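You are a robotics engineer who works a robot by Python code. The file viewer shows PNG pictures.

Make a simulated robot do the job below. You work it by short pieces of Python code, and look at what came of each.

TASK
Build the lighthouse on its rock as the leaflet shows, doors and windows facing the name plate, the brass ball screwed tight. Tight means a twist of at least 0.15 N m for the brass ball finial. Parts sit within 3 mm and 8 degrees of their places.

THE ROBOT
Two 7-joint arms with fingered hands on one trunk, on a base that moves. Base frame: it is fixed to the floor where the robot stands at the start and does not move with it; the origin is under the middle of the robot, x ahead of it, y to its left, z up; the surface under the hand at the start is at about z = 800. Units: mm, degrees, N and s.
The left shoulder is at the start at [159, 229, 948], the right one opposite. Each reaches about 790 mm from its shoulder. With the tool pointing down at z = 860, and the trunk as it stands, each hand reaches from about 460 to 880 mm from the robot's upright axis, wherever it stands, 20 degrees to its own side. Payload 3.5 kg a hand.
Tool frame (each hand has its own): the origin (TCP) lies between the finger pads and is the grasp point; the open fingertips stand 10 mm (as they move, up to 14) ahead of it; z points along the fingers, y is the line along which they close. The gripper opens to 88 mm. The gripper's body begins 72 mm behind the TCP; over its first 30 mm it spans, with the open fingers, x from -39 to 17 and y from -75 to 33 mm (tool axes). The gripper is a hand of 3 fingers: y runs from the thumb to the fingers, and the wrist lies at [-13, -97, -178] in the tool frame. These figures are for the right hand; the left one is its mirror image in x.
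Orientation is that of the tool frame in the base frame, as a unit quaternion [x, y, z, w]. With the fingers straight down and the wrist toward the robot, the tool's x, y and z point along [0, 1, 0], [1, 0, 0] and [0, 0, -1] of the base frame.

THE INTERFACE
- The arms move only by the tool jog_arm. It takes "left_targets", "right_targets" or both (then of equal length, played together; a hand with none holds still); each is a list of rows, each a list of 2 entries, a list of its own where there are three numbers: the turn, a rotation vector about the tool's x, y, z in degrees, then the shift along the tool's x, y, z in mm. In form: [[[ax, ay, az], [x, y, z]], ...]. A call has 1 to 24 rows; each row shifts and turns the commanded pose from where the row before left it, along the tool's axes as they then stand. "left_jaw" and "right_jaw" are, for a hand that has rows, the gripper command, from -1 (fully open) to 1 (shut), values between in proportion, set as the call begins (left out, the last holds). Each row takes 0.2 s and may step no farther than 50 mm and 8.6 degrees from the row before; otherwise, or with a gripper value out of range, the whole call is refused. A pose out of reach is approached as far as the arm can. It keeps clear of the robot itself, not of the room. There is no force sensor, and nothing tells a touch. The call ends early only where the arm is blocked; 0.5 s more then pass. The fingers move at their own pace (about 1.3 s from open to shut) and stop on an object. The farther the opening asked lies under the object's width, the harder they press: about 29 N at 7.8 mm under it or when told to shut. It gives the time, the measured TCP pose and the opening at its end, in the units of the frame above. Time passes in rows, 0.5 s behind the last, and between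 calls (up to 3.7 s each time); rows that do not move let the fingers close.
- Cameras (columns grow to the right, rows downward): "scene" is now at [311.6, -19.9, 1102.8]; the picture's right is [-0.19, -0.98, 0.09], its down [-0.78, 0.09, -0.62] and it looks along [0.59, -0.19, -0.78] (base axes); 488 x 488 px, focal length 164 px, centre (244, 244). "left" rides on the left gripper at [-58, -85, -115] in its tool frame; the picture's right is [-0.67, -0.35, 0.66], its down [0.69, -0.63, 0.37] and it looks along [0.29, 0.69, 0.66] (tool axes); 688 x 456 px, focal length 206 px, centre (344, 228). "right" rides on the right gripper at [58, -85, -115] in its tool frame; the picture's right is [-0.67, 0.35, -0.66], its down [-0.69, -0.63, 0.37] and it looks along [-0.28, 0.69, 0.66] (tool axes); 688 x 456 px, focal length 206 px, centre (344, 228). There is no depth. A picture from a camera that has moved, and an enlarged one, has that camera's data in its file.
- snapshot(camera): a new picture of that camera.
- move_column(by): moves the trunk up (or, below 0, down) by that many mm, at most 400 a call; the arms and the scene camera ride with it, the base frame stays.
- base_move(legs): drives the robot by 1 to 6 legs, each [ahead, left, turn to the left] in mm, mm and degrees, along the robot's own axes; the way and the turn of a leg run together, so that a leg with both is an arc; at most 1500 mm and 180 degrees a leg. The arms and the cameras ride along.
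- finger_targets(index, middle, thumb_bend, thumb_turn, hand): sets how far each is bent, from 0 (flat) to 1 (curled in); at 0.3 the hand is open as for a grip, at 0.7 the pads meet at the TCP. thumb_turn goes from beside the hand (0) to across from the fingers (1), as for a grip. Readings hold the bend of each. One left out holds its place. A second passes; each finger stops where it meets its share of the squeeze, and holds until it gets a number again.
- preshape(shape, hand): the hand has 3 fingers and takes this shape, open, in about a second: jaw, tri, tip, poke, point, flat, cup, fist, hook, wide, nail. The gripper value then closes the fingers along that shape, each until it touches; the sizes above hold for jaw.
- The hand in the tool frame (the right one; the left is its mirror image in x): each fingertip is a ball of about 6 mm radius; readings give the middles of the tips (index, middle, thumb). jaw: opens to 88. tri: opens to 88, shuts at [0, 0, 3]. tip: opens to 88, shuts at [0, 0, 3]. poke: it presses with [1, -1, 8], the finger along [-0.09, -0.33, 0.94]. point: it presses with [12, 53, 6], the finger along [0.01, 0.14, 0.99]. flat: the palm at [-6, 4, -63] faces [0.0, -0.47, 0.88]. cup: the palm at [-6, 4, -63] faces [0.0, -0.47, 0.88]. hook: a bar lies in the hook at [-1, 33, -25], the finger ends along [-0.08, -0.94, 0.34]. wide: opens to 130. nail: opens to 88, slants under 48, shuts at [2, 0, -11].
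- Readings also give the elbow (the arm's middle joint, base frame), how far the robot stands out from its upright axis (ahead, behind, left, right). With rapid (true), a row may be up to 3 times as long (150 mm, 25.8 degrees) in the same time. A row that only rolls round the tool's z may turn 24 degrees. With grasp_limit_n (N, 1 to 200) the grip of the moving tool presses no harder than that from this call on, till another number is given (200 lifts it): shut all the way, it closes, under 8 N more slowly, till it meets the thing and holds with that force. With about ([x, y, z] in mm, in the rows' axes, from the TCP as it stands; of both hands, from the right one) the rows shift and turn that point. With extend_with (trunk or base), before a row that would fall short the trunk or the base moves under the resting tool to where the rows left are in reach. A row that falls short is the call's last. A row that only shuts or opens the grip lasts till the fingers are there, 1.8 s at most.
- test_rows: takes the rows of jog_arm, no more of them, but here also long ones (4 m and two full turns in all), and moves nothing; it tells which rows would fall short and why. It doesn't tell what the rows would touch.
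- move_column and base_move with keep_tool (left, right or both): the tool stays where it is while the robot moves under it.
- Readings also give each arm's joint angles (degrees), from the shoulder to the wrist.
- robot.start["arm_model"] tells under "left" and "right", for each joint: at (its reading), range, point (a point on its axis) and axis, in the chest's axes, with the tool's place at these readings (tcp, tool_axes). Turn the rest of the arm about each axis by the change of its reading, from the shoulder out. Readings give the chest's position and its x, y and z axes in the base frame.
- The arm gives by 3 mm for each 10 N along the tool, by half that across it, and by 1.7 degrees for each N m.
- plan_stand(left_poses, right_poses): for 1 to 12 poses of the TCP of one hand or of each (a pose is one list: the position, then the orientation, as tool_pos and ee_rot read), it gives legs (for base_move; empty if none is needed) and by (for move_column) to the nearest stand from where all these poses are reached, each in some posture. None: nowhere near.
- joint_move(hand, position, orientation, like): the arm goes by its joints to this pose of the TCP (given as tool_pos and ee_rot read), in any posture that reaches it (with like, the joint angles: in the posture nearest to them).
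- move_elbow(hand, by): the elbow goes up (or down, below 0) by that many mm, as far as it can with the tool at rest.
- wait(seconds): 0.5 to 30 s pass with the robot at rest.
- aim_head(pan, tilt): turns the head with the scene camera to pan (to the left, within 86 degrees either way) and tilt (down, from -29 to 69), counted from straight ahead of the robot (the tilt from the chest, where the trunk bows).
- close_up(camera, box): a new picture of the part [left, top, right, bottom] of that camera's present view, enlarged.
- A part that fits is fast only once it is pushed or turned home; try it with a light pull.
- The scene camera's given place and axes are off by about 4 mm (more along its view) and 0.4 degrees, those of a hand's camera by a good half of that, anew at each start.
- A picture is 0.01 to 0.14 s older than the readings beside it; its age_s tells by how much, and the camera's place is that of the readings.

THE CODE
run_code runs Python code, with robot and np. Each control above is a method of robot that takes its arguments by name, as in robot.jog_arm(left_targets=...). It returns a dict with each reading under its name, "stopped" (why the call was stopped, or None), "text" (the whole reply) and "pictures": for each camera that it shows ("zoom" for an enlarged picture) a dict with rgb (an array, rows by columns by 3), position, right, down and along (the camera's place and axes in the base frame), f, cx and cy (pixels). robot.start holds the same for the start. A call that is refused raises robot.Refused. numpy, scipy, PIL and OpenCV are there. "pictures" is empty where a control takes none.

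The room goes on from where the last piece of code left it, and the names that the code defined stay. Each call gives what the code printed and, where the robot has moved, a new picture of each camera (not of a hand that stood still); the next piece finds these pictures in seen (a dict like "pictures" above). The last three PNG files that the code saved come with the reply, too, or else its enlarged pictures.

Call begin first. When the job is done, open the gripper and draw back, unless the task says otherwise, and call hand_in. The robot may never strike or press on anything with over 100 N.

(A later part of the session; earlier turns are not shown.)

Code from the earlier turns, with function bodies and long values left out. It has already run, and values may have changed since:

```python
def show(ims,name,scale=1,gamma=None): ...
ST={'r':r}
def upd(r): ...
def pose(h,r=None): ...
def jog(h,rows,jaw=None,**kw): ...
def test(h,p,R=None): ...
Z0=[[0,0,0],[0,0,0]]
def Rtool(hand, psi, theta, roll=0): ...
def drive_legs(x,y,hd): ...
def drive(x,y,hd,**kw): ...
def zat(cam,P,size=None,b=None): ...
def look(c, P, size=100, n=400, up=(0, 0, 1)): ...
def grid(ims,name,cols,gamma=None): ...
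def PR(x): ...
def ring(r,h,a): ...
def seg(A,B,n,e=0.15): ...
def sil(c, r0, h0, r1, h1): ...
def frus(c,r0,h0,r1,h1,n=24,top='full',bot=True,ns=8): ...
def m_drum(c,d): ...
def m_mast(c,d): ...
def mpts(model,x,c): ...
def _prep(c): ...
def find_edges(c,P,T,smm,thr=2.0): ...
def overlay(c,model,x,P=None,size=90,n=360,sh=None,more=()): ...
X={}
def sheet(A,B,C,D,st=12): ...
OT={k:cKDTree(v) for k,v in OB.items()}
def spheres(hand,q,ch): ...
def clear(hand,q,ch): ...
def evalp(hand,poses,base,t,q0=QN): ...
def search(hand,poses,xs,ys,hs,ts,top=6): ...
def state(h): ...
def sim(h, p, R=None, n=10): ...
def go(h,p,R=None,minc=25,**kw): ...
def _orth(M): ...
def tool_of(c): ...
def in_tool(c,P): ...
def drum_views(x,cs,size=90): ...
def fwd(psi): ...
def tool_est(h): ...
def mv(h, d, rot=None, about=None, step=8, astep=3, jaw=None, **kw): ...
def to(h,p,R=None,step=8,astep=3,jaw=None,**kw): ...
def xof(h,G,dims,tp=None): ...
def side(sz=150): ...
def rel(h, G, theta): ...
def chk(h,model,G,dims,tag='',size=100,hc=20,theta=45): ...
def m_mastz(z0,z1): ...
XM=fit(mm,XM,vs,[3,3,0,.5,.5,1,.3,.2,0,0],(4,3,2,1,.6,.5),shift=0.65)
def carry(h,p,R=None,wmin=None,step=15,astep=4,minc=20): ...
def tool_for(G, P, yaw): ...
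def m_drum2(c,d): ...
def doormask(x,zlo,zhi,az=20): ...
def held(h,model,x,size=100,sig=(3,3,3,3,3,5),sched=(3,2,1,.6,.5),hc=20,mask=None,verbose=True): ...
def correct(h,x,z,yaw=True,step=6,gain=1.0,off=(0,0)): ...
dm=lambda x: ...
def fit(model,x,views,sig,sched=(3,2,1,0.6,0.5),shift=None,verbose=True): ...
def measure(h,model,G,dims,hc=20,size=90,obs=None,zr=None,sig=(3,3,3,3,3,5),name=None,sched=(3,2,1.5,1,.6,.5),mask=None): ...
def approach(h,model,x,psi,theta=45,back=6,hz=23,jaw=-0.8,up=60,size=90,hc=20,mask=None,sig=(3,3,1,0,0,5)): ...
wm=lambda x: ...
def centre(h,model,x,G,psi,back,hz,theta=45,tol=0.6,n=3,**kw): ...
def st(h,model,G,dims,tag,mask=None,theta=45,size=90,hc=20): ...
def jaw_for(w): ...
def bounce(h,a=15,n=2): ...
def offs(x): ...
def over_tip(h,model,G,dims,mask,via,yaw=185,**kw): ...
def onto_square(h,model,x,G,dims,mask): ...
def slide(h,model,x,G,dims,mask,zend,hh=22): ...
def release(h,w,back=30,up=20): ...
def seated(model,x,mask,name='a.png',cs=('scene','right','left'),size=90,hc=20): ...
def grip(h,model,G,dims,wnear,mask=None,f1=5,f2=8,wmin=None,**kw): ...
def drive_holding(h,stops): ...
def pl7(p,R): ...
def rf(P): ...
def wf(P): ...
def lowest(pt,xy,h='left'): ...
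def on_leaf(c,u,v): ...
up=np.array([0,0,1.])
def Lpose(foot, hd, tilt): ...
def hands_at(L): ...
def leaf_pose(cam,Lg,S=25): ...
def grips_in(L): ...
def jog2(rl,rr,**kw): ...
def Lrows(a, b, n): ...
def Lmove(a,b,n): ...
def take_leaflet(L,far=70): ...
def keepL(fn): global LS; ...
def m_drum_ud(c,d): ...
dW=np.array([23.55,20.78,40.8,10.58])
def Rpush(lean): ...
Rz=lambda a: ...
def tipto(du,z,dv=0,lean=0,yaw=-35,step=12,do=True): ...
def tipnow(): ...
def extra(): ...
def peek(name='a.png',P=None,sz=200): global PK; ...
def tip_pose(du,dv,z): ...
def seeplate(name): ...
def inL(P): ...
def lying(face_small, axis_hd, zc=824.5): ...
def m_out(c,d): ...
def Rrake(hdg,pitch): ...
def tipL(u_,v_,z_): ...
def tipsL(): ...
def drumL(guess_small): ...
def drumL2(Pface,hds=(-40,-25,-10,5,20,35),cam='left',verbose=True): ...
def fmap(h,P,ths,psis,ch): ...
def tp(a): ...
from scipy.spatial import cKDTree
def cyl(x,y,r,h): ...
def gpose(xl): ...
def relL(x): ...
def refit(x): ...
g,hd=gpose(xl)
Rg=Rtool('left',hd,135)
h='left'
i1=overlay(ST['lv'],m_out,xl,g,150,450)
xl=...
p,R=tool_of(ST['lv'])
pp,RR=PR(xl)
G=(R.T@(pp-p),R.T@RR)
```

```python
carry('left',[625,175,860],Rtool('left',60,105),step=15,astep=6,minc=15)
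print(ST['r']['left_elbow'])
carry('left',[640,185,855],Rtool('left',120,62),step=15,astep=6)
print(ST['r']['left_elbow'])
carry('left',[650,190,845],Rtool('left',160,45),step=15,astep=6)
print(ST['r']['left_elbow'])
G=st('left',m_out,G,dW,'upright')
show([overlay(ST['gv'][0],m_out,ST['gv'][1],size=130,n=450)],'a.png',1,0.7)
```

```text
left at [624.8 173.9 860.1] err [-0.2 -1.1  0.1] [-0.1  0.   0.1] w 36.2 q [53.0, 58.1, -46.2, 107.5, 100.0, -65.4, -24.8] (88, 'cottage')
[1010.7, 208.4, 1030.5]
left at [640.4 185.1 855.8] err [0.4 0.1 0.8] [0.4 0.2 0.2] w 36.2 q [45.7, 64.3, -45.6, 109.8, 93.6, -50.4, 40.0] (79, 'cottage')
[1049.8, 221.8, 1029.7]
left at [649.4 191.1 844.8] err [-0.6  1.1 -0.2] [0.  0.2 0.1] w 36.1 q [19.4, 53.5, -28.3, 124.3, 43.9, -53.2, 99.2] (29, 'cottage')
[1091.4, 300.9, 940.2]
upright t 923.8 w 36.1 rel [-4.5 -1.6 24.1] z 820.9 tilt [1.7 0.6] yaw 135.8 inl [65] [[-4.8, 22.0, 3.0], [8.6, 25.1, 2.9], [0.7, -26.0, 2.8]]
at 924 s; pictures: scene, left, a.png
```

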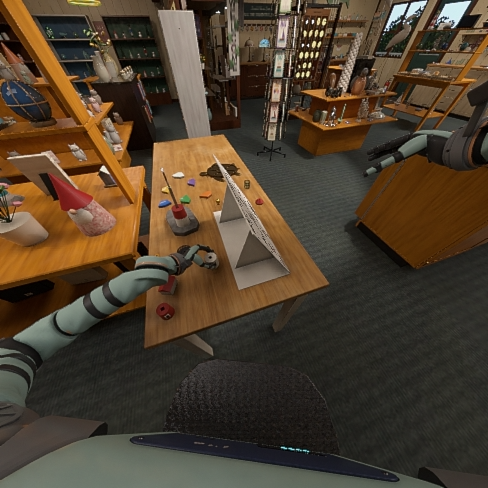

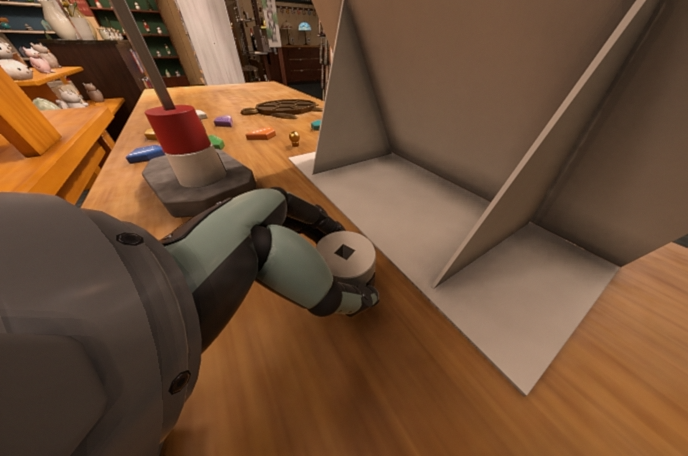

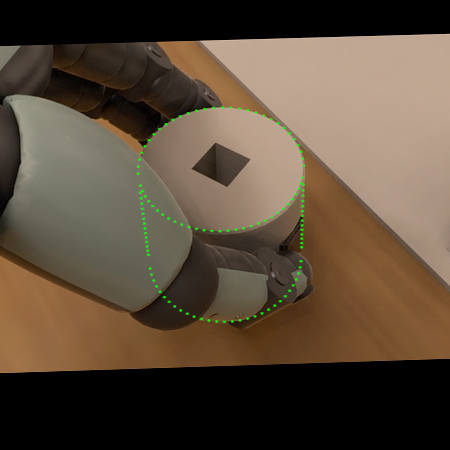

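```python
r=upd(robot.move_elbow(hand='left',by=70));print(r['left_elbow'],state('left'),r['left_joint angles'])
G=st('left',m_out,G,dW,'up');x=ST['gv'][1];p,R=PR(x)
mv('left',[0,0,805-p[2]],rot=-np.r_[x[3],x[4],0],about=p,step=6);G=st('left',m_out,G,dW,'low');x=ST['gv'][1];print(state('left'))
mv('left',[0,0,800.3-x[2]],step=2);G=st('left',m_out,G,dW,'down');x=ST['gv'][1]
jog('left',[Z0],jaw=jaw_for(75))
mv('left',[0,0,45],step=8);print(state('left'),ST['r']['left_elbow'])
vs=[zat(c,x[:3]+[0,0,20],90) for c in ('scene','left')]
show([look(v,x[:3]+[0,0,20],100,450) for v in vs],'a.png',1,0.7);xw=x
```

```text
[1095.0, 254.5, 1006.0] (31, 'cottage') [31.6, 66.2, -46.3, 124.8, 31.9, -44.6, 119.3]
up t 924.8 w 36.1 rel [-4.7 -1.7 23.5] z 821.8 tilt [0.4 1.2] yaw 135.8 inl [64] [[-4.8, 22.0, 3.0], [8.6, 25.1, 2.9], [0.7, -26.0, 2.8]]
low t 925.8 w 36.3 rel [-4.7 -1.9 23.4] z 806.8 tilt [ 0. -0.] yaw 135.7 inl [66] [[-4.8, 22.0, 3.0], [8.6, 25.1, 2.9], [0.7, -26.0, 2.8]]
(21, 'cottage')
down t 926.9 w 36.4 rel [-4.5 -1.5 23.4] z 799.2 tilt [-0.2  0.5] yaw 135.7 inl [69] [[-4.8, 22.0, 3.0], [8.6, 25.1, 2.9], [0.7, -26.0, 2.8]]
(50, 'cottage') [1090.0, 244.8, 1022.6]
at 930 s; pictures: scene, left, a.png
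```

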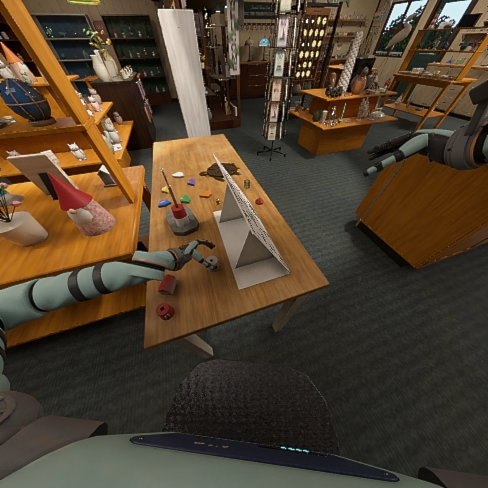

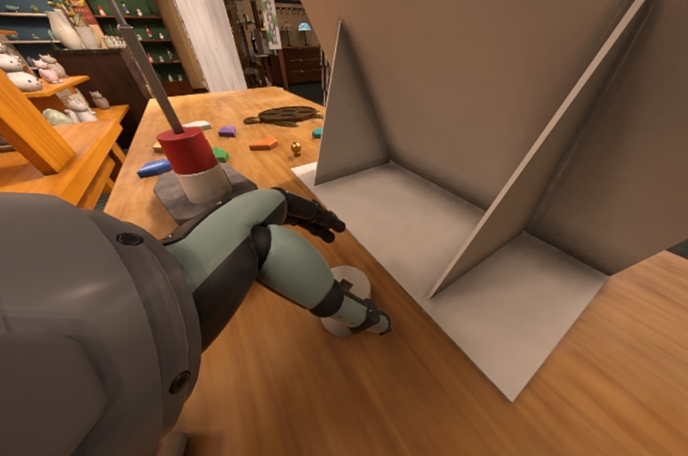

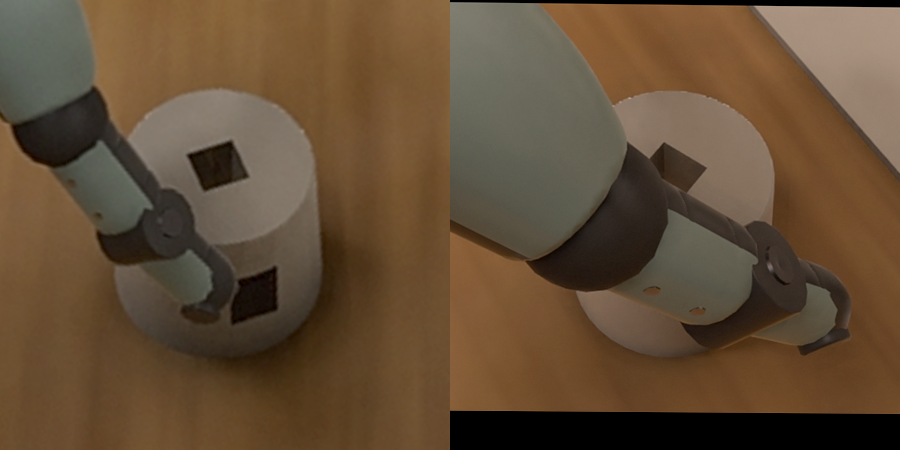

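```python
go('left',[690,170,980],None,step=20)
vs=[zat(c,xw[:3]+[0,0,20],90) for c in ('scene','left')]
best=None
for yw in (85,100,115):
    x=fit(m_drum2,np.r_[xw[:2],800.5,0,0,yw,dW],vs,[3,3,1,0,0,8,0,0,0,0],shift=0.65)
    if best is None or sum(ST['inl'])>best[0]: best=(sum(ST['inl']),x)
xw=best[1];X['wsmall']=xw
show([overlay(v,m_drum2,xw,size=100,n=450) for v in vs],'a.png',1,0.7)
print(ST.get('ztop'))
```

```text
left at [690.7 168.4 983. ] err [ 0.7 -1.6  3. ] rot err [ 0.1  0.1 -0.1] w 74.6 q [44.0, 91.2, -39.7, 134.8, 61.1, -42.3, 116.0] elbow [1130.0, 253.7, 1142.3]
   clearance (156, 'cottage')
[653.56, 190.13, 800.33, 0.0, 0.0, 103.26, 23.55, 20.78, 40.8, 10.58] sd [0.12, 0.28, 0.38, 1.07] inl [105, 65] of 120 rms 0.10
[653.56, 190.11, 800.3, 0.0, 0.0, 104.23, 23.55, 20.78, 40.8, 10.58] sd [0.12, 0.28, 0.37, 1.02] inl [107, 67] of 120 rms 0.10
[653.56, 190.11, 800.3, 0.0, 0.0, 105.39, 23.55, 20.78, 40.8, 10.58] sd [0.12, 0.28, 0.38, 1.04] inl [105, 67] of 120 rms 0.10
80.69999999999993
at 932 s; pictures: scene, left, a.png
```

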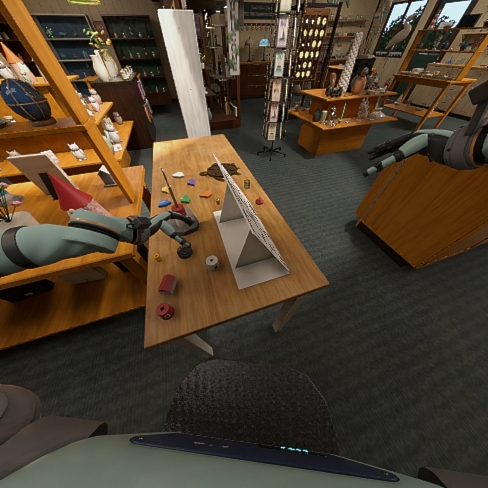

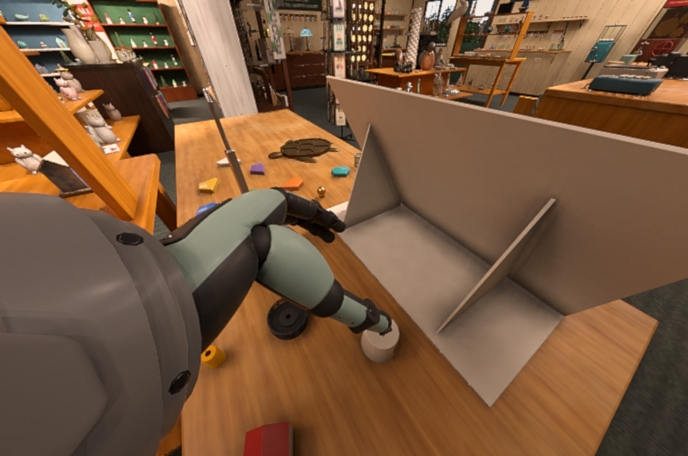

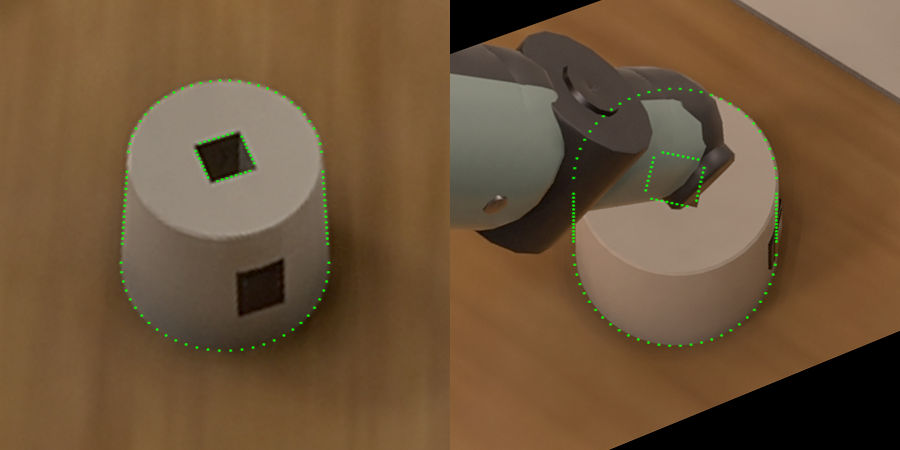

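```python
OTm=OT.pop('mast');OTr=OT.pop('rsmall')
def seqs(dpsi):
    A=[([653.6,190.1,883],Rtool('left',104+dpsi,45)),([653.6,190.1,823],Rtool('left',104+dpsi,45))]
    B=[([836.5,283.5,883],Rtool('left',100+dpsi,45)),([836.5,283.5,823],Rtool('left',100+dpsi,45))]
    C=[([XM[0],XM[1],z],Rtool('left',185+dpsi,45)) for z in (1115,1020,933)]
    return A,B,C
for b in [(770.9,672.8,-122.3),(661.7,676.7,-97),(700,700,-100),(740,720,-105),(780,720,-110),(700,740,-95)]:
  for t in (206,):
   for dp in (10,25):
    print(b,t,dp,[[(a[1],a[2][0],a[2][1][:4]) for a in evalp('left',S,b,t)] for S in seqs(dp)])
OT['mast']=OTm;OT['rsmall']=OTr
```

```text
(770.9, 672.8, -122.3) 206 10 [[(44, 78, 'cott'), (50, 25, 'gall')], [(21, 72, 'cott'), (27, 29, 'cott')], [(51, 213, 'leaf'), (49, 164, 'leaf'), (51, 107, 'cott')]]
(770.9, 672.8, -122.3) 206 25 [[(33, 68, 'cott'), (40, 19, 'cott')], [(14, 83, 'cott'), (21, 36, 'tabl')], [(31, 196, 'leaf'), (46, 79, 'cott'), (40, 30, 'tabl')]]
(661.7, 676.7, -97) 206 10 [[(38, 78, 'cott'), (44, 25, 'gall')], [(17, 72, 'cott'), (23, 29, 'cott')], [(65, 213, 'leaf'), (62, 164, 'leaf'), (57, 132, 'cott')]]
(661.7, 676.7, -97) 206 25 [[(50, 68, 'cott'), (51, 19, 'cott')], [(27, 83, 'cott'), (33, 36, 'tabl')], [(54, 196, 'leaf'), (51, 141, 'leaf'), (42, 92, 'tabl')]]
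(700, 700, -100) 206 10 [[(41, 78, 'cott'), (43, 25, 'gall')], [(20, 72, 'cott'), (26, 29, 'cott')], [(59, 213, 'leaf'), (59, 164, 'leaf'), (54, 136, 'cott')]]
(700, 700, -100) 206 25 [[(52, 68, 'cott'), (48, 19, 'cott')], [(32, 83, 'cott'), (37, 36, 'tabl')], [(56, 196, 'leaf'), (49, 141, 'leaf'), (41, 104, 'cott')]]
(740, 720, -105) 206 10 [[(44, 78, 'cott'), (42, 25, 'gall')], [(24, 72, 'cott'), (30, 29, 'cott')], [(54, 213, 'leaf'), (58, 164, 'leaf'), (54, 139, 'cott')]]
(740, 720, -105) 206 25 [[(55, 68, 'cott'), (48, 19, 'cott')], [(35, 83, 'cott'), (41, 36, 'tabl')], [(55, 196, 'leaf'), (49, 141, 'leaf'), (41, 109, 'cott')]]
(780, 720, -110) 206 10 [[(47, 78, 'cott'), (43, 25, 'gall')], [(28, 72, 'cott'), (34, 29, 'cott')], [(58, 213, 'leaf'), (62, 164, 'leaf'), (55, 135, 'cott')]]
(780, 720, -110) 206 25 [[(58, 68, 'cott'), (51, 19, 'cott')], [(30, 83, 'cott'), (36, 36, 'tabl')], [(51, 196, 'leaf'), (48, 141, 'leaf'), (39, 102, 'cott')]]
(700, 740, -95) 206 10 [[(36, 78, 'cott'), (28, 25, 'gall')], [(19, 72, 'cott'), (25, 29, 'cott')], [(-99, 212, 'leaf'), (2, 164, 'leaf'), (-99, 139, 'lens')]]
(700, 740, -95) 206 25 [[(44, 68, 'cott'), (37, 19, 'cott')], [(31, 83, 'cott'), (37, 36, 'tabl')], [(29, 196, 'leaf'), (35, 141, 'leaf'), (29, 119, 'leaf')]]
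at 932 s; pictures: none, as the robot has not moved
```

```python
print(evalp('right',[([440,120,1200],Rtool('right',-40,25))],(750,712,-106),208))
go('left',[700,150,1050],Rtool('left',170,45),step=25)
r=drive(750,712,-106);print(r['stopped'],pose('left')[0],pose('right')[0],state('left'),state('right'))
print(sim('right',[440,120,1200],Rtool('right',-40,25)),test('right',[440,120,1200],Rtool('right',-40,25))['text'][:300])
```

```text
[(array([ 73.4,  52.5, -24.5,  95.3,  75.1, -71. , 115.7]), 49, (185, 'leaflet'), array([ 268.6,  510.3, 1097.6]))]
left at [ 699.9  151.  1047.9] err [-0.1  1.  -2.1] rot err [ 0.  -0.4  0.3] w 74.6 q [51.5, 97.1, -35.1, 136.6, 71.7, -53.1, 127.5] elbow [1136.3, 261.1, 1179.5]
   clearance (187, 'leaflet')
base [754.3, 709.5, -105.7] [593.0, 254.0, 596.0, 577.0]
None [ 827.8  190.6 1049. ] [ 392.5  253.5 1161.1] (229, 'rsmall') (219, 'leaflet')
((185, 'leaflet'), 27, [77, 59, -33, 95, 76, -63, 118]) every row is in reach
right fingertips at the last pose, as now bent (base frame): [[412.0, 79.0, 1205.0], [408.0, 82.0, 1191.0], [474.0, 157.0, 1201.0]]
at 935 s; pictures: scene, right, left
```

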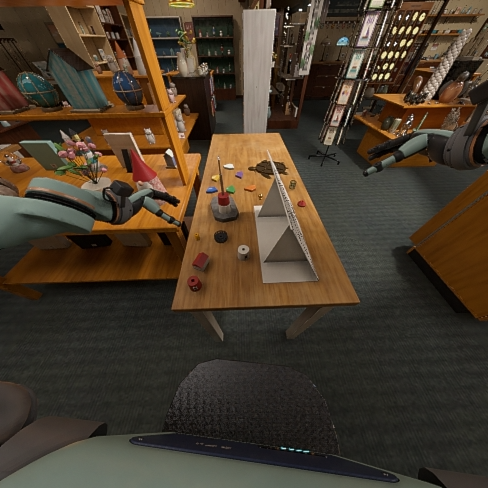

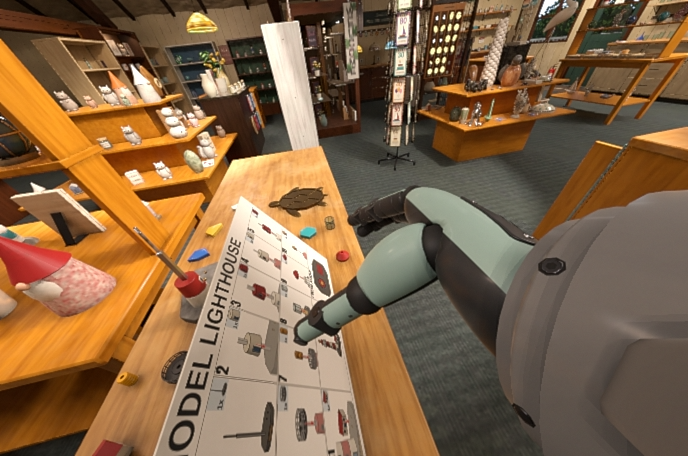

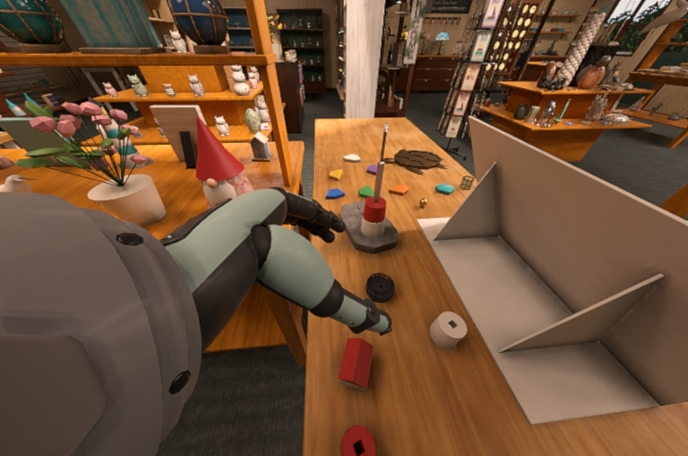

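```python
go('right',[440,120,1200],Rtool('right',-40,25),step=25)
upd(robot.aim_head(pan=10,tilt=35))
def remast(cs,z0,z1=240,name='a.png'):
    global XM
    mm=m_mastz(z0,z1);c=XM[:3]+[0,0,(z0+z1)/2];vs=[zat(k,c,z1-z0+40) for k in cs]
    x=fit(mm,XM,vs,[3,3,2,0,0,0,0,0,0,0],(3,2,1,.6,.5),shift=0.7);print('shift',ST['sh'],'moved',x[:3]-XM[:3])
    grid([overlay(v,mm,x,c,z1-z0+40,450,s) for v,s in zip(vs,ST['sh'])],name,3,0.8);return x
print(XM);xm=remast(('scene','right','left'),90)
```

```text
right at [ 441.6  120.3 1202.1] err [1.6 0.3 2.1] rot err [-0.  -0.2  0.1] w 85.8 q [77.4, 59.9, -33.5, 97.0, 77.0, -63.8, 119.0] elbow [252.3, 525.2, 1131.4]
   clearance (187, 'leaflet')
[693.8 -64.  829.    0.    0.  184.9   9.8   2.9 172.  242. ]
[694.29, -62.98, 829.0, 0.0, 0.0, 184.89, 9.77, 2.86, 172.0, 242.0] sd [0.13, 0.75, 2.0] inl [70, 75, 85] of 88 rms 0.09
shift [[-0.   0.  -0. ]
 [-0.2 -0.1  0. ]
 [ 1.4 -0.2 -0. ]] moved [ 0.5  1.  -0. ]
at 938 s; pictures: scene, right, a.png
```

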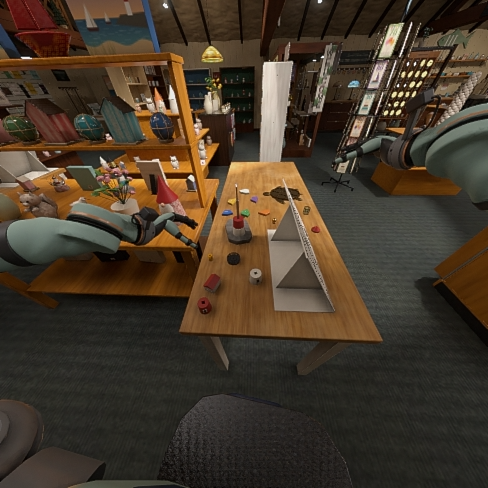

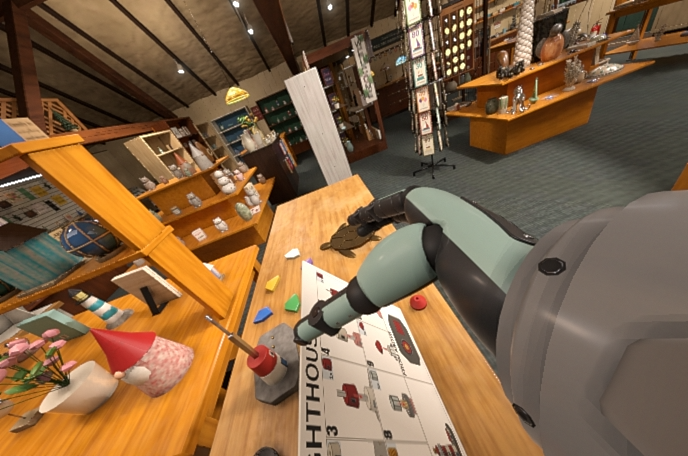

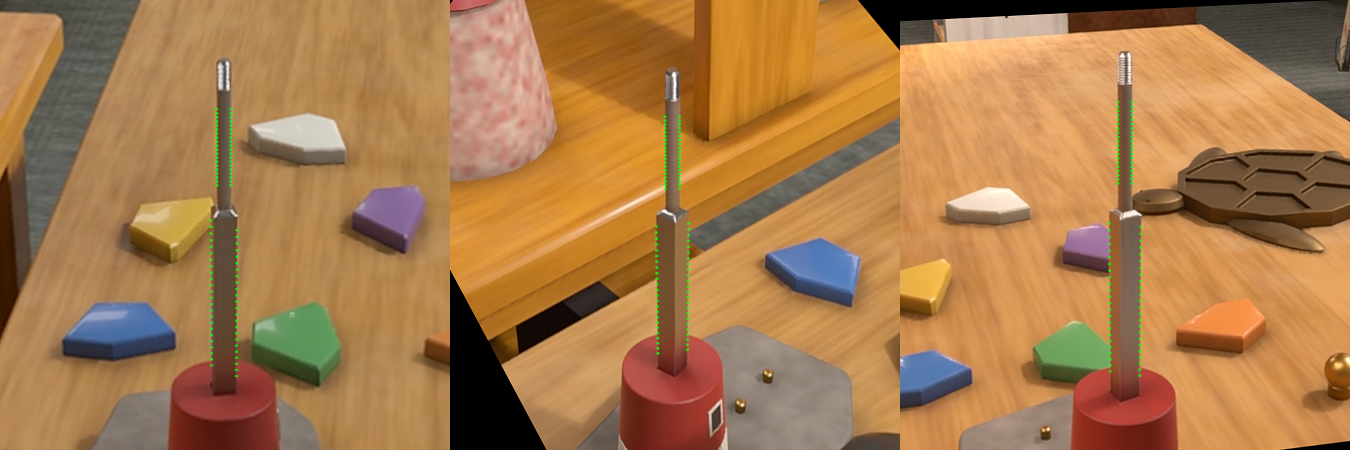

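```python
XM=xm.copy();XM[1]=-63.3
psi=124
go('left',[700,170,950],Rtool('left',psi,45),step=25)
x,G=approach('left',m_drum2,xw,psi,45,back=2,hz=23,jaw=-0.8,mask=wm)
x,G=centre('left',m_drum2,x,G,psi,2,23,mask=wm,size=90)
print(x,state('left'))
```

```text
left at [698.9 170.1 949.7] err [-1.1  0.1 -0.3] rot err [-0.2  0.4 -0.2] w 74.6 q [61.8, 52.9, -43.7, 85.8, 133.4, -69.3, 22.8] elbow [1072.1, 305.3, 1042.6]
   clearance (126, 'cottage')
left at [654.4 191.7 882. ] err [ 2.  -0.1 -1. ] rot err [-0.1 -0.2  0.2] w 79.7 q [58.4, 44.8, -47.5, 84.3, 123.0, -61.4, 21.0] elbow [1043.3, 307.1, 1005.6]
   clearance (71, 'cottage')
[653.71, 190.74, 801.01, 0.0, 0.0, 104.03, 23.55, 20.78, 40.8, 10.58] sd [0.13, 0.27, 0.36, 1.06] inl [113, 51] of 120 rms 0.09
left at [651.2 191.7 850.2] err [-1.3 -0.7  2.2] [ 0.1 -0.1  0.2] w 79.7 q [56.2, 41.6, -47.6, 80.2, 122.0, -60.7, 16.5] (46, 'cottage')
left at [653.7 192.3 821.7] err [ 1.1 -0.1 -1.3] [ 0.1 -0.1 -0.3] w 79.7 q [54.1, 39.4, -47.2, 76.8, 122.1, -60.8, 12.0] (25, 'cottage')
[653.98, 190.61, 799.65, 0.0, 0.0, 104.02, 23.55, 20.78, 40.8, 10.58] sd [0.22, 0.05, 0.22, 0.96] inl [69] of 120 rms 0.05
rel [-2.3  0.9 23. ] elbow [1029.2, 323.6, 974.2]
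rel [-1.7 -0.1 21.7]
rel [-2.4 -0.5 22.9]
[653.6 191.4 800.2  -0.1  -0.1 104.1  23.6  20.8  40.8  10.6] (27, 'cottage')
at 946 s; pictures: scene, left, a.png
```

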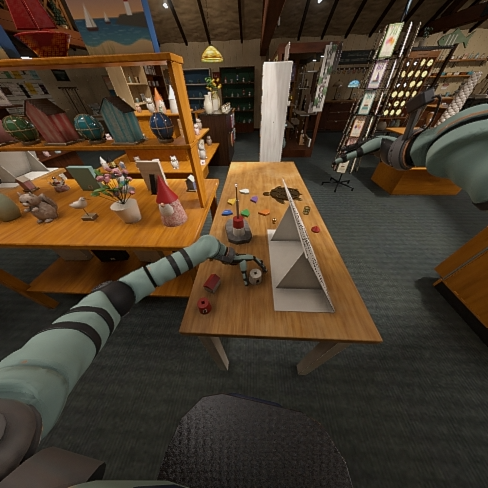

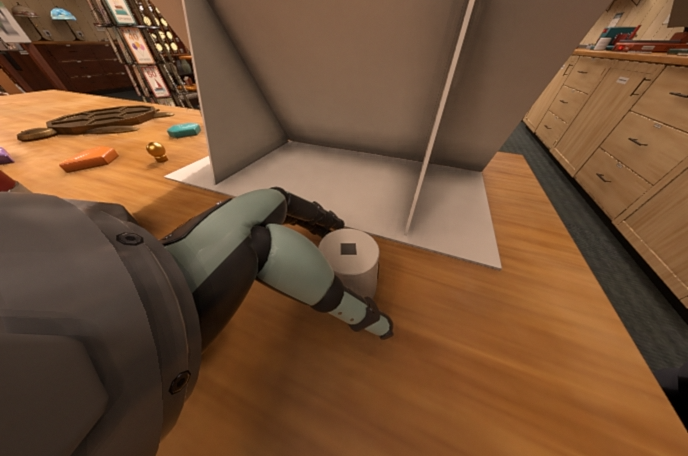

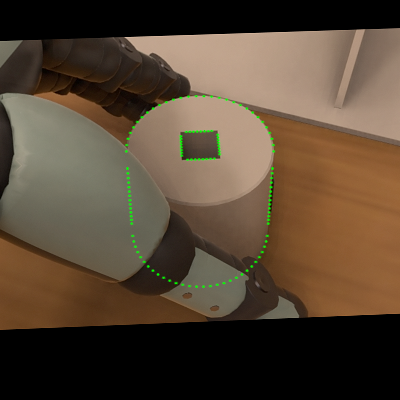

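```python
G=grip('left',m_drum2,G,dW,54,mask=wm,wmin=34)
carry('left',*tool_for(G,[660,170,870],110))
carry('left',*tool_for(G,[690,90,980],160),astep=5)
x,G=over_tip('left',m_drum2,G,dW,wm,[[700,20,1095]])
```

```text
closed t 949.2 w 38.2 rel [-3.1 -2.  22.6] z 800.4 tilt [ 0.5 -0.4] yaw 104.2 inl [68] [[-5.4, 22.8, 3.1], [9.2, 25.5, 4.6], [0.4, -26.6, 1.2]]
lifted t 951.1 w 37.1 rel [-3.6 -2.7 22.5] z 811.8 tilt [1.7 0.1] yaw 104.0 inl [67] [[-4.8, 21.4, 3.0], [9.2, 25.5, 4.6], [0.3, -26.7, 1.8]]
tested t 958.1 w 37.0 rel [-3.4 -2.4 23. ] z 811.8 tilt [1.2 0.1] yaw 104.6 inl [65] [[-4.8, 21.4, 3.0], [9.1, 25.3, 3.1], [0.0, -27.7, 2.8]]
left at [655.9 170.7 891.5] err [ 0.  -0.9 -1.5] [-0.1 -0.2 -0. ] w 37.0 q [59.6, 46.1, -47.7, 84.0, 119.8, -58.0, 23.9] (81, 'cottage')
left at [ 688.    88.3 1004.1] err [1.8 0.4 1.1] [-0.5  0.3 -0. ] w 37.0 q [68.5, 59.3, -49.6, 105.2, 66.4, -60.0, 112.3] (154, 'leaflet')
left at [ 694.8   15.8 1117.9] err [-2.6 -0.6 -0.1] [ 0.3 -0.  -0.2] w 36.3 q [87.4, 53.4, -51.1, 91.0, 72.7, -87.2, 136.0] (146, 'mast')
left at [ 692.4  -67.1 1112.5] err [ 0.7 -0.3 -0.5] [-0.  -0.1  0.2] w 36.0 q [90.5, 44.2, -50.4, 64.6, 68.7, -73.7, 116.3] (88, 'mast')
off [0.8 0.7] z 1088.6 tilt [-1.8  4.4] yaw -0.9 | inl [63, 103, 67] mast [-0.24, 0.24] G [19.1 -1.9 15.2] w 36.0 t 966.2
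off [0.3 0.2] z 1079.7 tilt [-0.1 -0.1] yaw -0.4 | inl [53, 110, 70] mast [0.03, 0.54] G [19.  -1.7 15.4] w 36.0 t 967.1
at 967 s; pictures: scene, left, b.png, a.png
```

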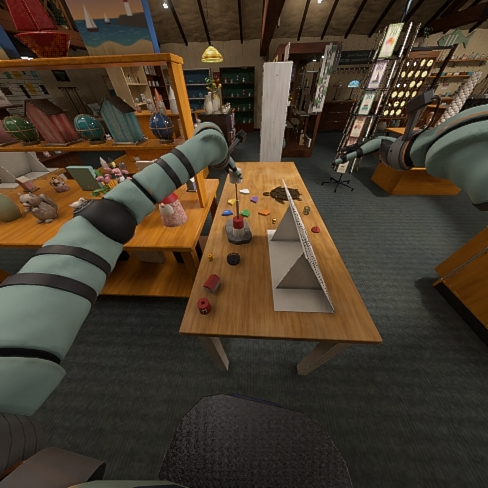

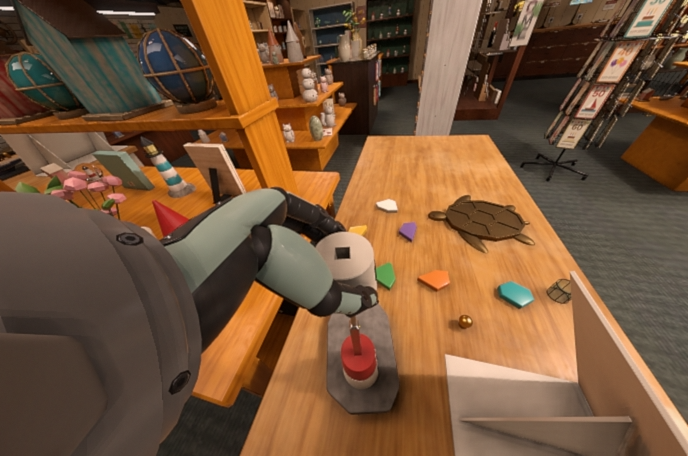

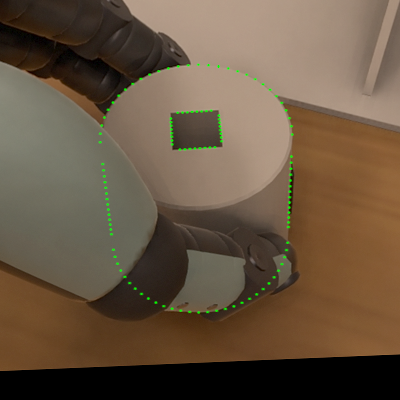

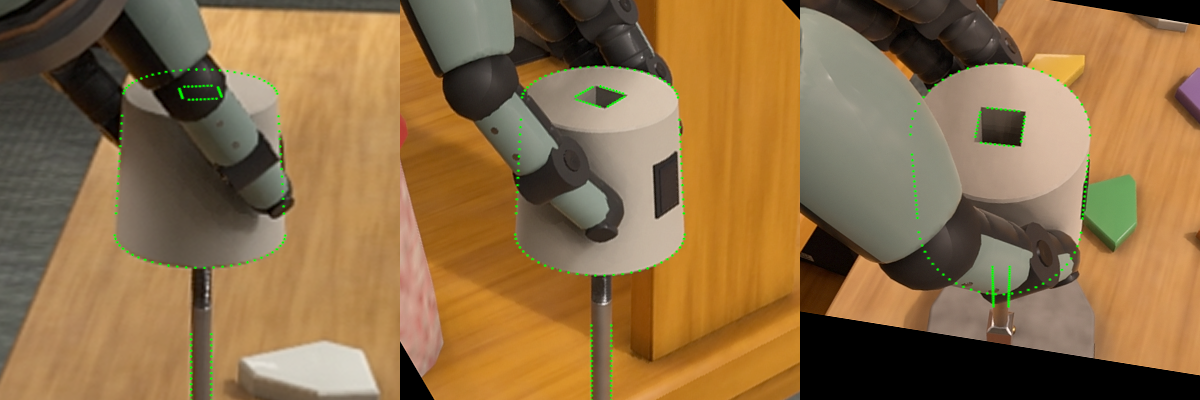

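```python
x,G=onto_square('left',m_drum2,x,G,dW,wm)
x,G=slide('left',m_drum2,x,G,dW,wm,909.8)
print(state('left'),ST['r']['left_elbow'])
```

```text
off [-1.  -0.5] z 1060.5 tilt [-0.1  0. ] yaw -0.6 | inl [66, 105, 67] mast [0.03, 0.54] G [18.9 -2.  15.2] w 36.0 t 968.4
off [ 0.6 -0.6] z 1006.7 tilt [0.  0.4] yaw -0.2 | inl [63, 93, 61] mast [-0.08, 0.44] G [19.  -1.9 15.4] w 36.0 t 970.3
off [ 0.4 -0.1] z 1006.3 tilt [0.1 0.3] yaw 0.4 | inl [53, 96, 65] mast [-0.01, 0.5] G [18.9 -1.9 15.4] w 36.0 t 970.7
off [-0.3  0.1] z 992.3 tilt [-2.4  3.2] yaw 0.6 | inl [53, 95, 58] mast [-0.08, 0.56] G [19.5 -1.5 15.3] w 35.7 t 972.4
off [-0.5 -0.3] z 978.5 tilt [-2.4  1.8] yaw 0.1 | inl [60, 106, 58] mast [-0.12, 0.39] G [20.3 -1.2 14.9] w 35.9 t 973.5
off [0.1 0.7] z 949.8 tilt [-0.4 -0.3] yaw 0.5 | inl [44, 80, 57] mast [-0.17, 0.54] G [21.1 -1.7 14. ] w 34.9 t 975.1
off [ 0.3 -0.2] z 918.7 tilt [-0.8 -0.5] yaw 1.9 | inl [49, 82, 48] mast [-0.26, 0.39] G [21.2 -2.1 14.1] w 34.5 t 976.6
off [0.5 0.1] z 913.7 tilt [-0.5 -0.6] yaw 1.8 | inl [55, 71, 51] mast [0.09, 1.49] G [21.  -2.2 14. ] w 34.5 t 977.2
off [ 0.4 -0.3] z 911.4 tilt [-0.5 -0.3] yaw 1.7 | inl [39, 41, 50] mast [-0.34, 1.17] G [21.  -2.3 14.2] w 34.5 t 977.5
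off [0.4 0.3] z 911.0 tilt [-0.2 -0.5] yaw 1.9 | inl [30, 63, 50] mast [-0.11, 1.4] G [20.8 -2.3 13.7] w 34.5 t 978.2
(26, 'mast') [964.9, 271.5, 1077.7]
at 978 s; pictures: scene, left, b.png
```

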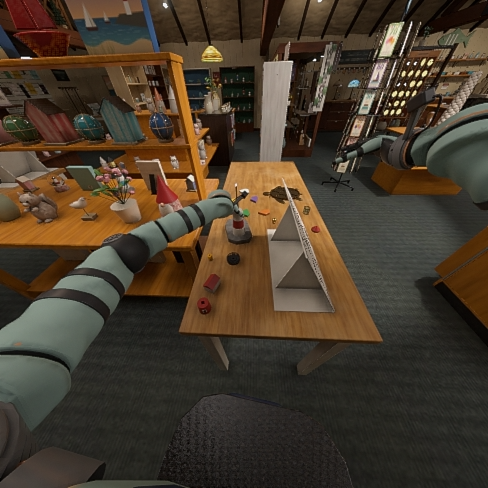

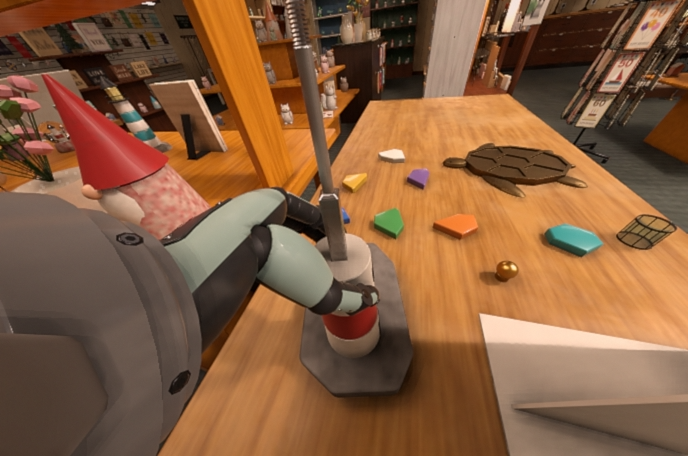

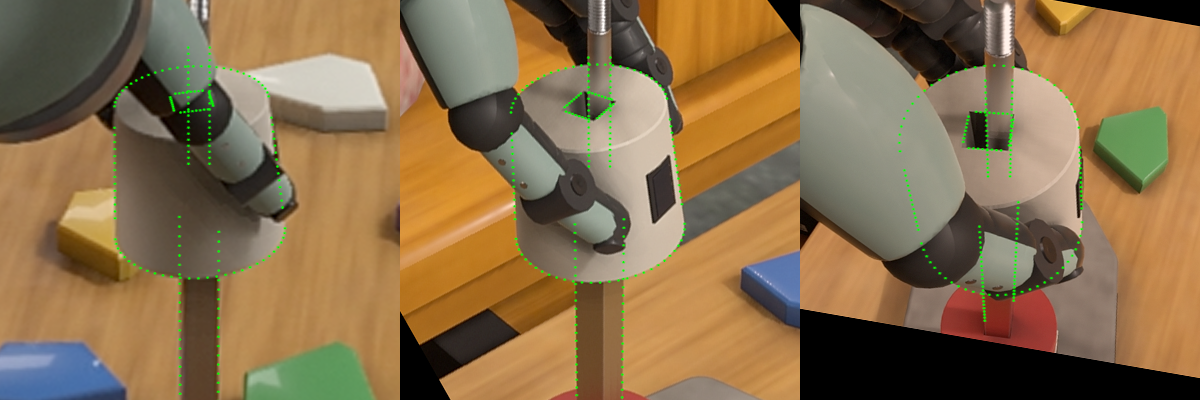

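```python
release('left',70)
xs=seated(m_drum2,x,wm);X['wsmall_seated']=xs;print(state('left'))
```

```text
[694.4, -64.25, 910.78, -0.16, 0.07, -173.09, 23.55, 20.78, 40.8, 10.58] sd [0.13, 0.4, 0.27, 0.12, 0.09, 0.86] inl [53, 99, 99] of 120 rms 0.07
(108, 'mast')
at 983 s; pictures: scene, left, a.png
```

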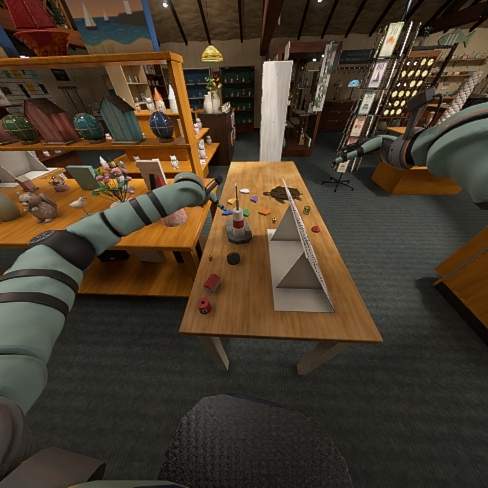

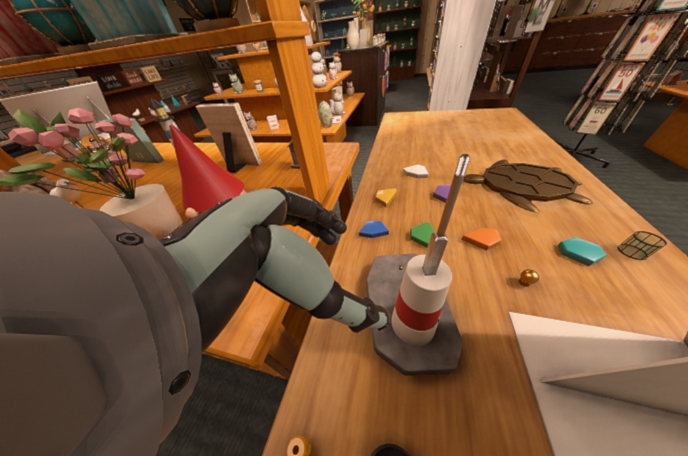

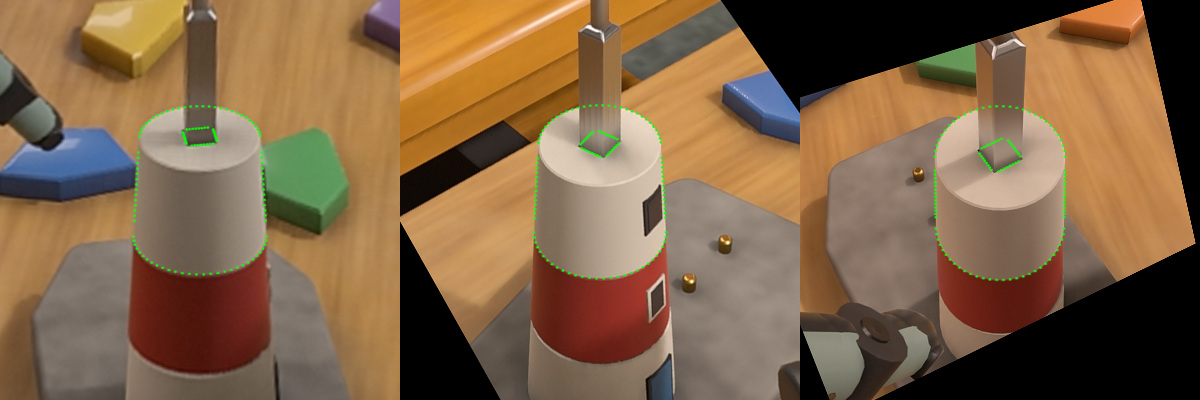

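```python
ST['ztop']=952.1-829
def set_tower(ztop):
    pts=[[XM[0],XM[1],z] for z in range(827,1076,6)]+[[XM[0]+(29-(z-827)*0.068)*np.cos(a),XM[1]+(29-(z-827)*0.068)*np.sin(a),z] for z in np.arange(827,ztop+1,8) for a in np.radians(range(0,360,30))]
    OT['mast']=cKDTree(np.array(pts))
set_tower(952)
dR=list(X['rsmall'][6:]);dR=[20.6,17.8,40.8,10.58]
xr=np.r_[836.6,283.6,800.6,0,0,99.5,dR];psi=103
OT.pop('rsmall')
go('left',[790,120,1000],Rtool('left',160,45),step=25)
go('left',[825,260,920],Rtool('left',psi,45),step=25)
R=Rtool('left',psi,45);g=np.r_[xr[:2],823]+2*fwd(psi)
go('left',g+[0,0,45],R,jaw=jaw_for(66),step=12)
vs=[zat(c,xr[:3]+[0,0,20],90) for c in ('scene','left')]
for v in vs: v['mask']=wm(xr)
xr=fit(m_drum2,xr,vs,[3,3,1,0,0,5,0,0,0,0],shift=0.65)
show([look(zat('scene',[820,240,850],220),[820,240,850],220,500),overlay(vs[1],m_drum2,xr,size=120,n=500)],'a.png',1,0.8)
```

```text
left at [ 790.8  121.3 1000.4] err [0.8 1.3 0.4] rot err [-0.2 -0.1 -0.3] w 68.6 q [58.0, 78.3, -45.2, 105.4, 109.4, -42.1, 55.7] elbow [1170.7, 355.1, 1116.2]
   clearance (180, 'cottage')
left at [826.3 260.1 919.6] err [ 1.3  0.1 -0.4] rot err [0.2 0.1 0.3] w 68.6 q [46.5, 67.3, -38.9, 97.9, 153.8, -86.9, 5.9] elbow [1152.5, 356.6, 1050.3]
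   clearance (96, 'cottage')
left at [837.2 285.1 866.3] err [ 1.  -0.4 -1.7] rot err [-0.1 -0.2 -0.4] w 64.9 q [38.7, 66.3, -38.8, 100.3, 148.2, -82.8, 0.2] elbow [1166.6, 377.5, 1024.1]
   clearance (55, 'cottage')
[836.57, 282.73, 801.39, 0.0, 0.0, 100.0, 20.6, 17.8, 40.8, 10.58] sd [0.16, 0.25, 0.44, 0.8] inl [84, 63] of 120 rms 0.09
at 989 s; pictures: scene, left, a.png
```

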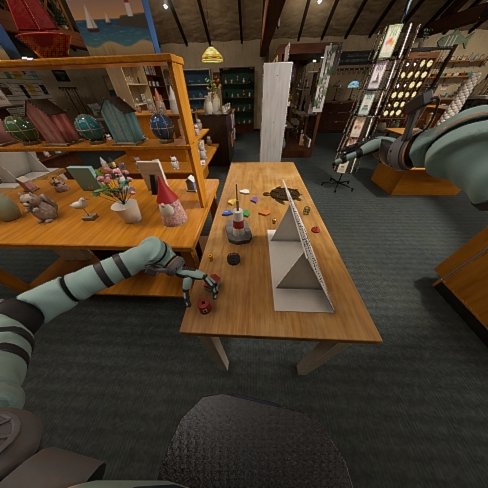

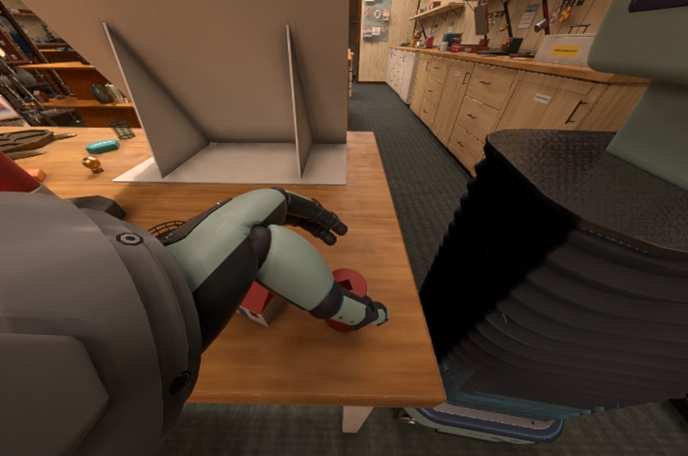

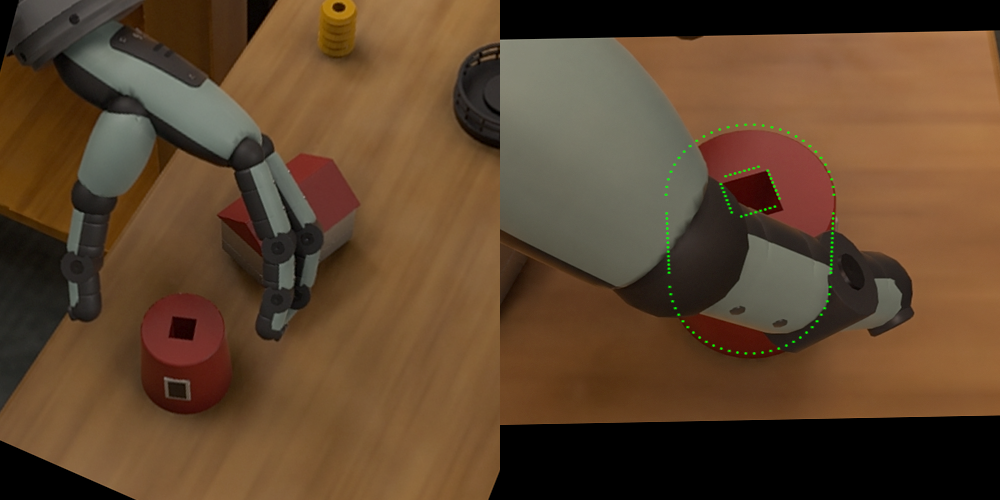

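```python
psi=100;th=50;R=Rtool('left',psi,th);g=np.r_[xr[:2],824]+2*fwd(psi)
c0=look(zat('scene',[806,193,825],140),[810,215,830],140,400)
to('left',g+[0,0,20],R,step=8);to('left',g,R,step=5)
x,G,v=held('left',m_drum2,xr,sig=(3,3,3,0,0,5),size=90,mask=wm);print('rel',rel('left',G,th))
x,G=centre('left',m_drum2,x,G,psi,2,23,theta=th,mask=wm,size=90)
c1=look(zat('scene',[806,193,825],140),[810,215,830],140,400)
show([c0,c1,overlay(zat('left',x[:3]+[0,0,20],90),m_drum2,x,size=120,n=400)],'a.png',1,0.8)
```

```text
left at [835.7 285.5 845.7] err [-0.6  0.8  1.7] [ 0.2  0.2 -0.4] w 64.9 q [38.4, 64.2, -39.4, 99.5, 143.4, -82.9, -3.6] (39, 'cottage')
left at [835.5 283.1 823.6] err [-0.7 -1.7 -0.4] [-0.2 -0.1  0.1] w 64.9 q [37.3, 62.3, -40.1, 97.4, 140.9, -82.0, -5.4] (24, 'cottage')
[838.31, 282.48, 802.05, 0.0, 0.0, 100.1, 20.6, 17.8, 40.8, 10.58] sd [0.2, 0.05, 0.23, 1.03] inl [83] of 120 rms 0.07
rel [-1.6 -3.  22.5]
rel [-1.9  0.  23.3]
at 993 s; pictures: scene, left, a.png
```

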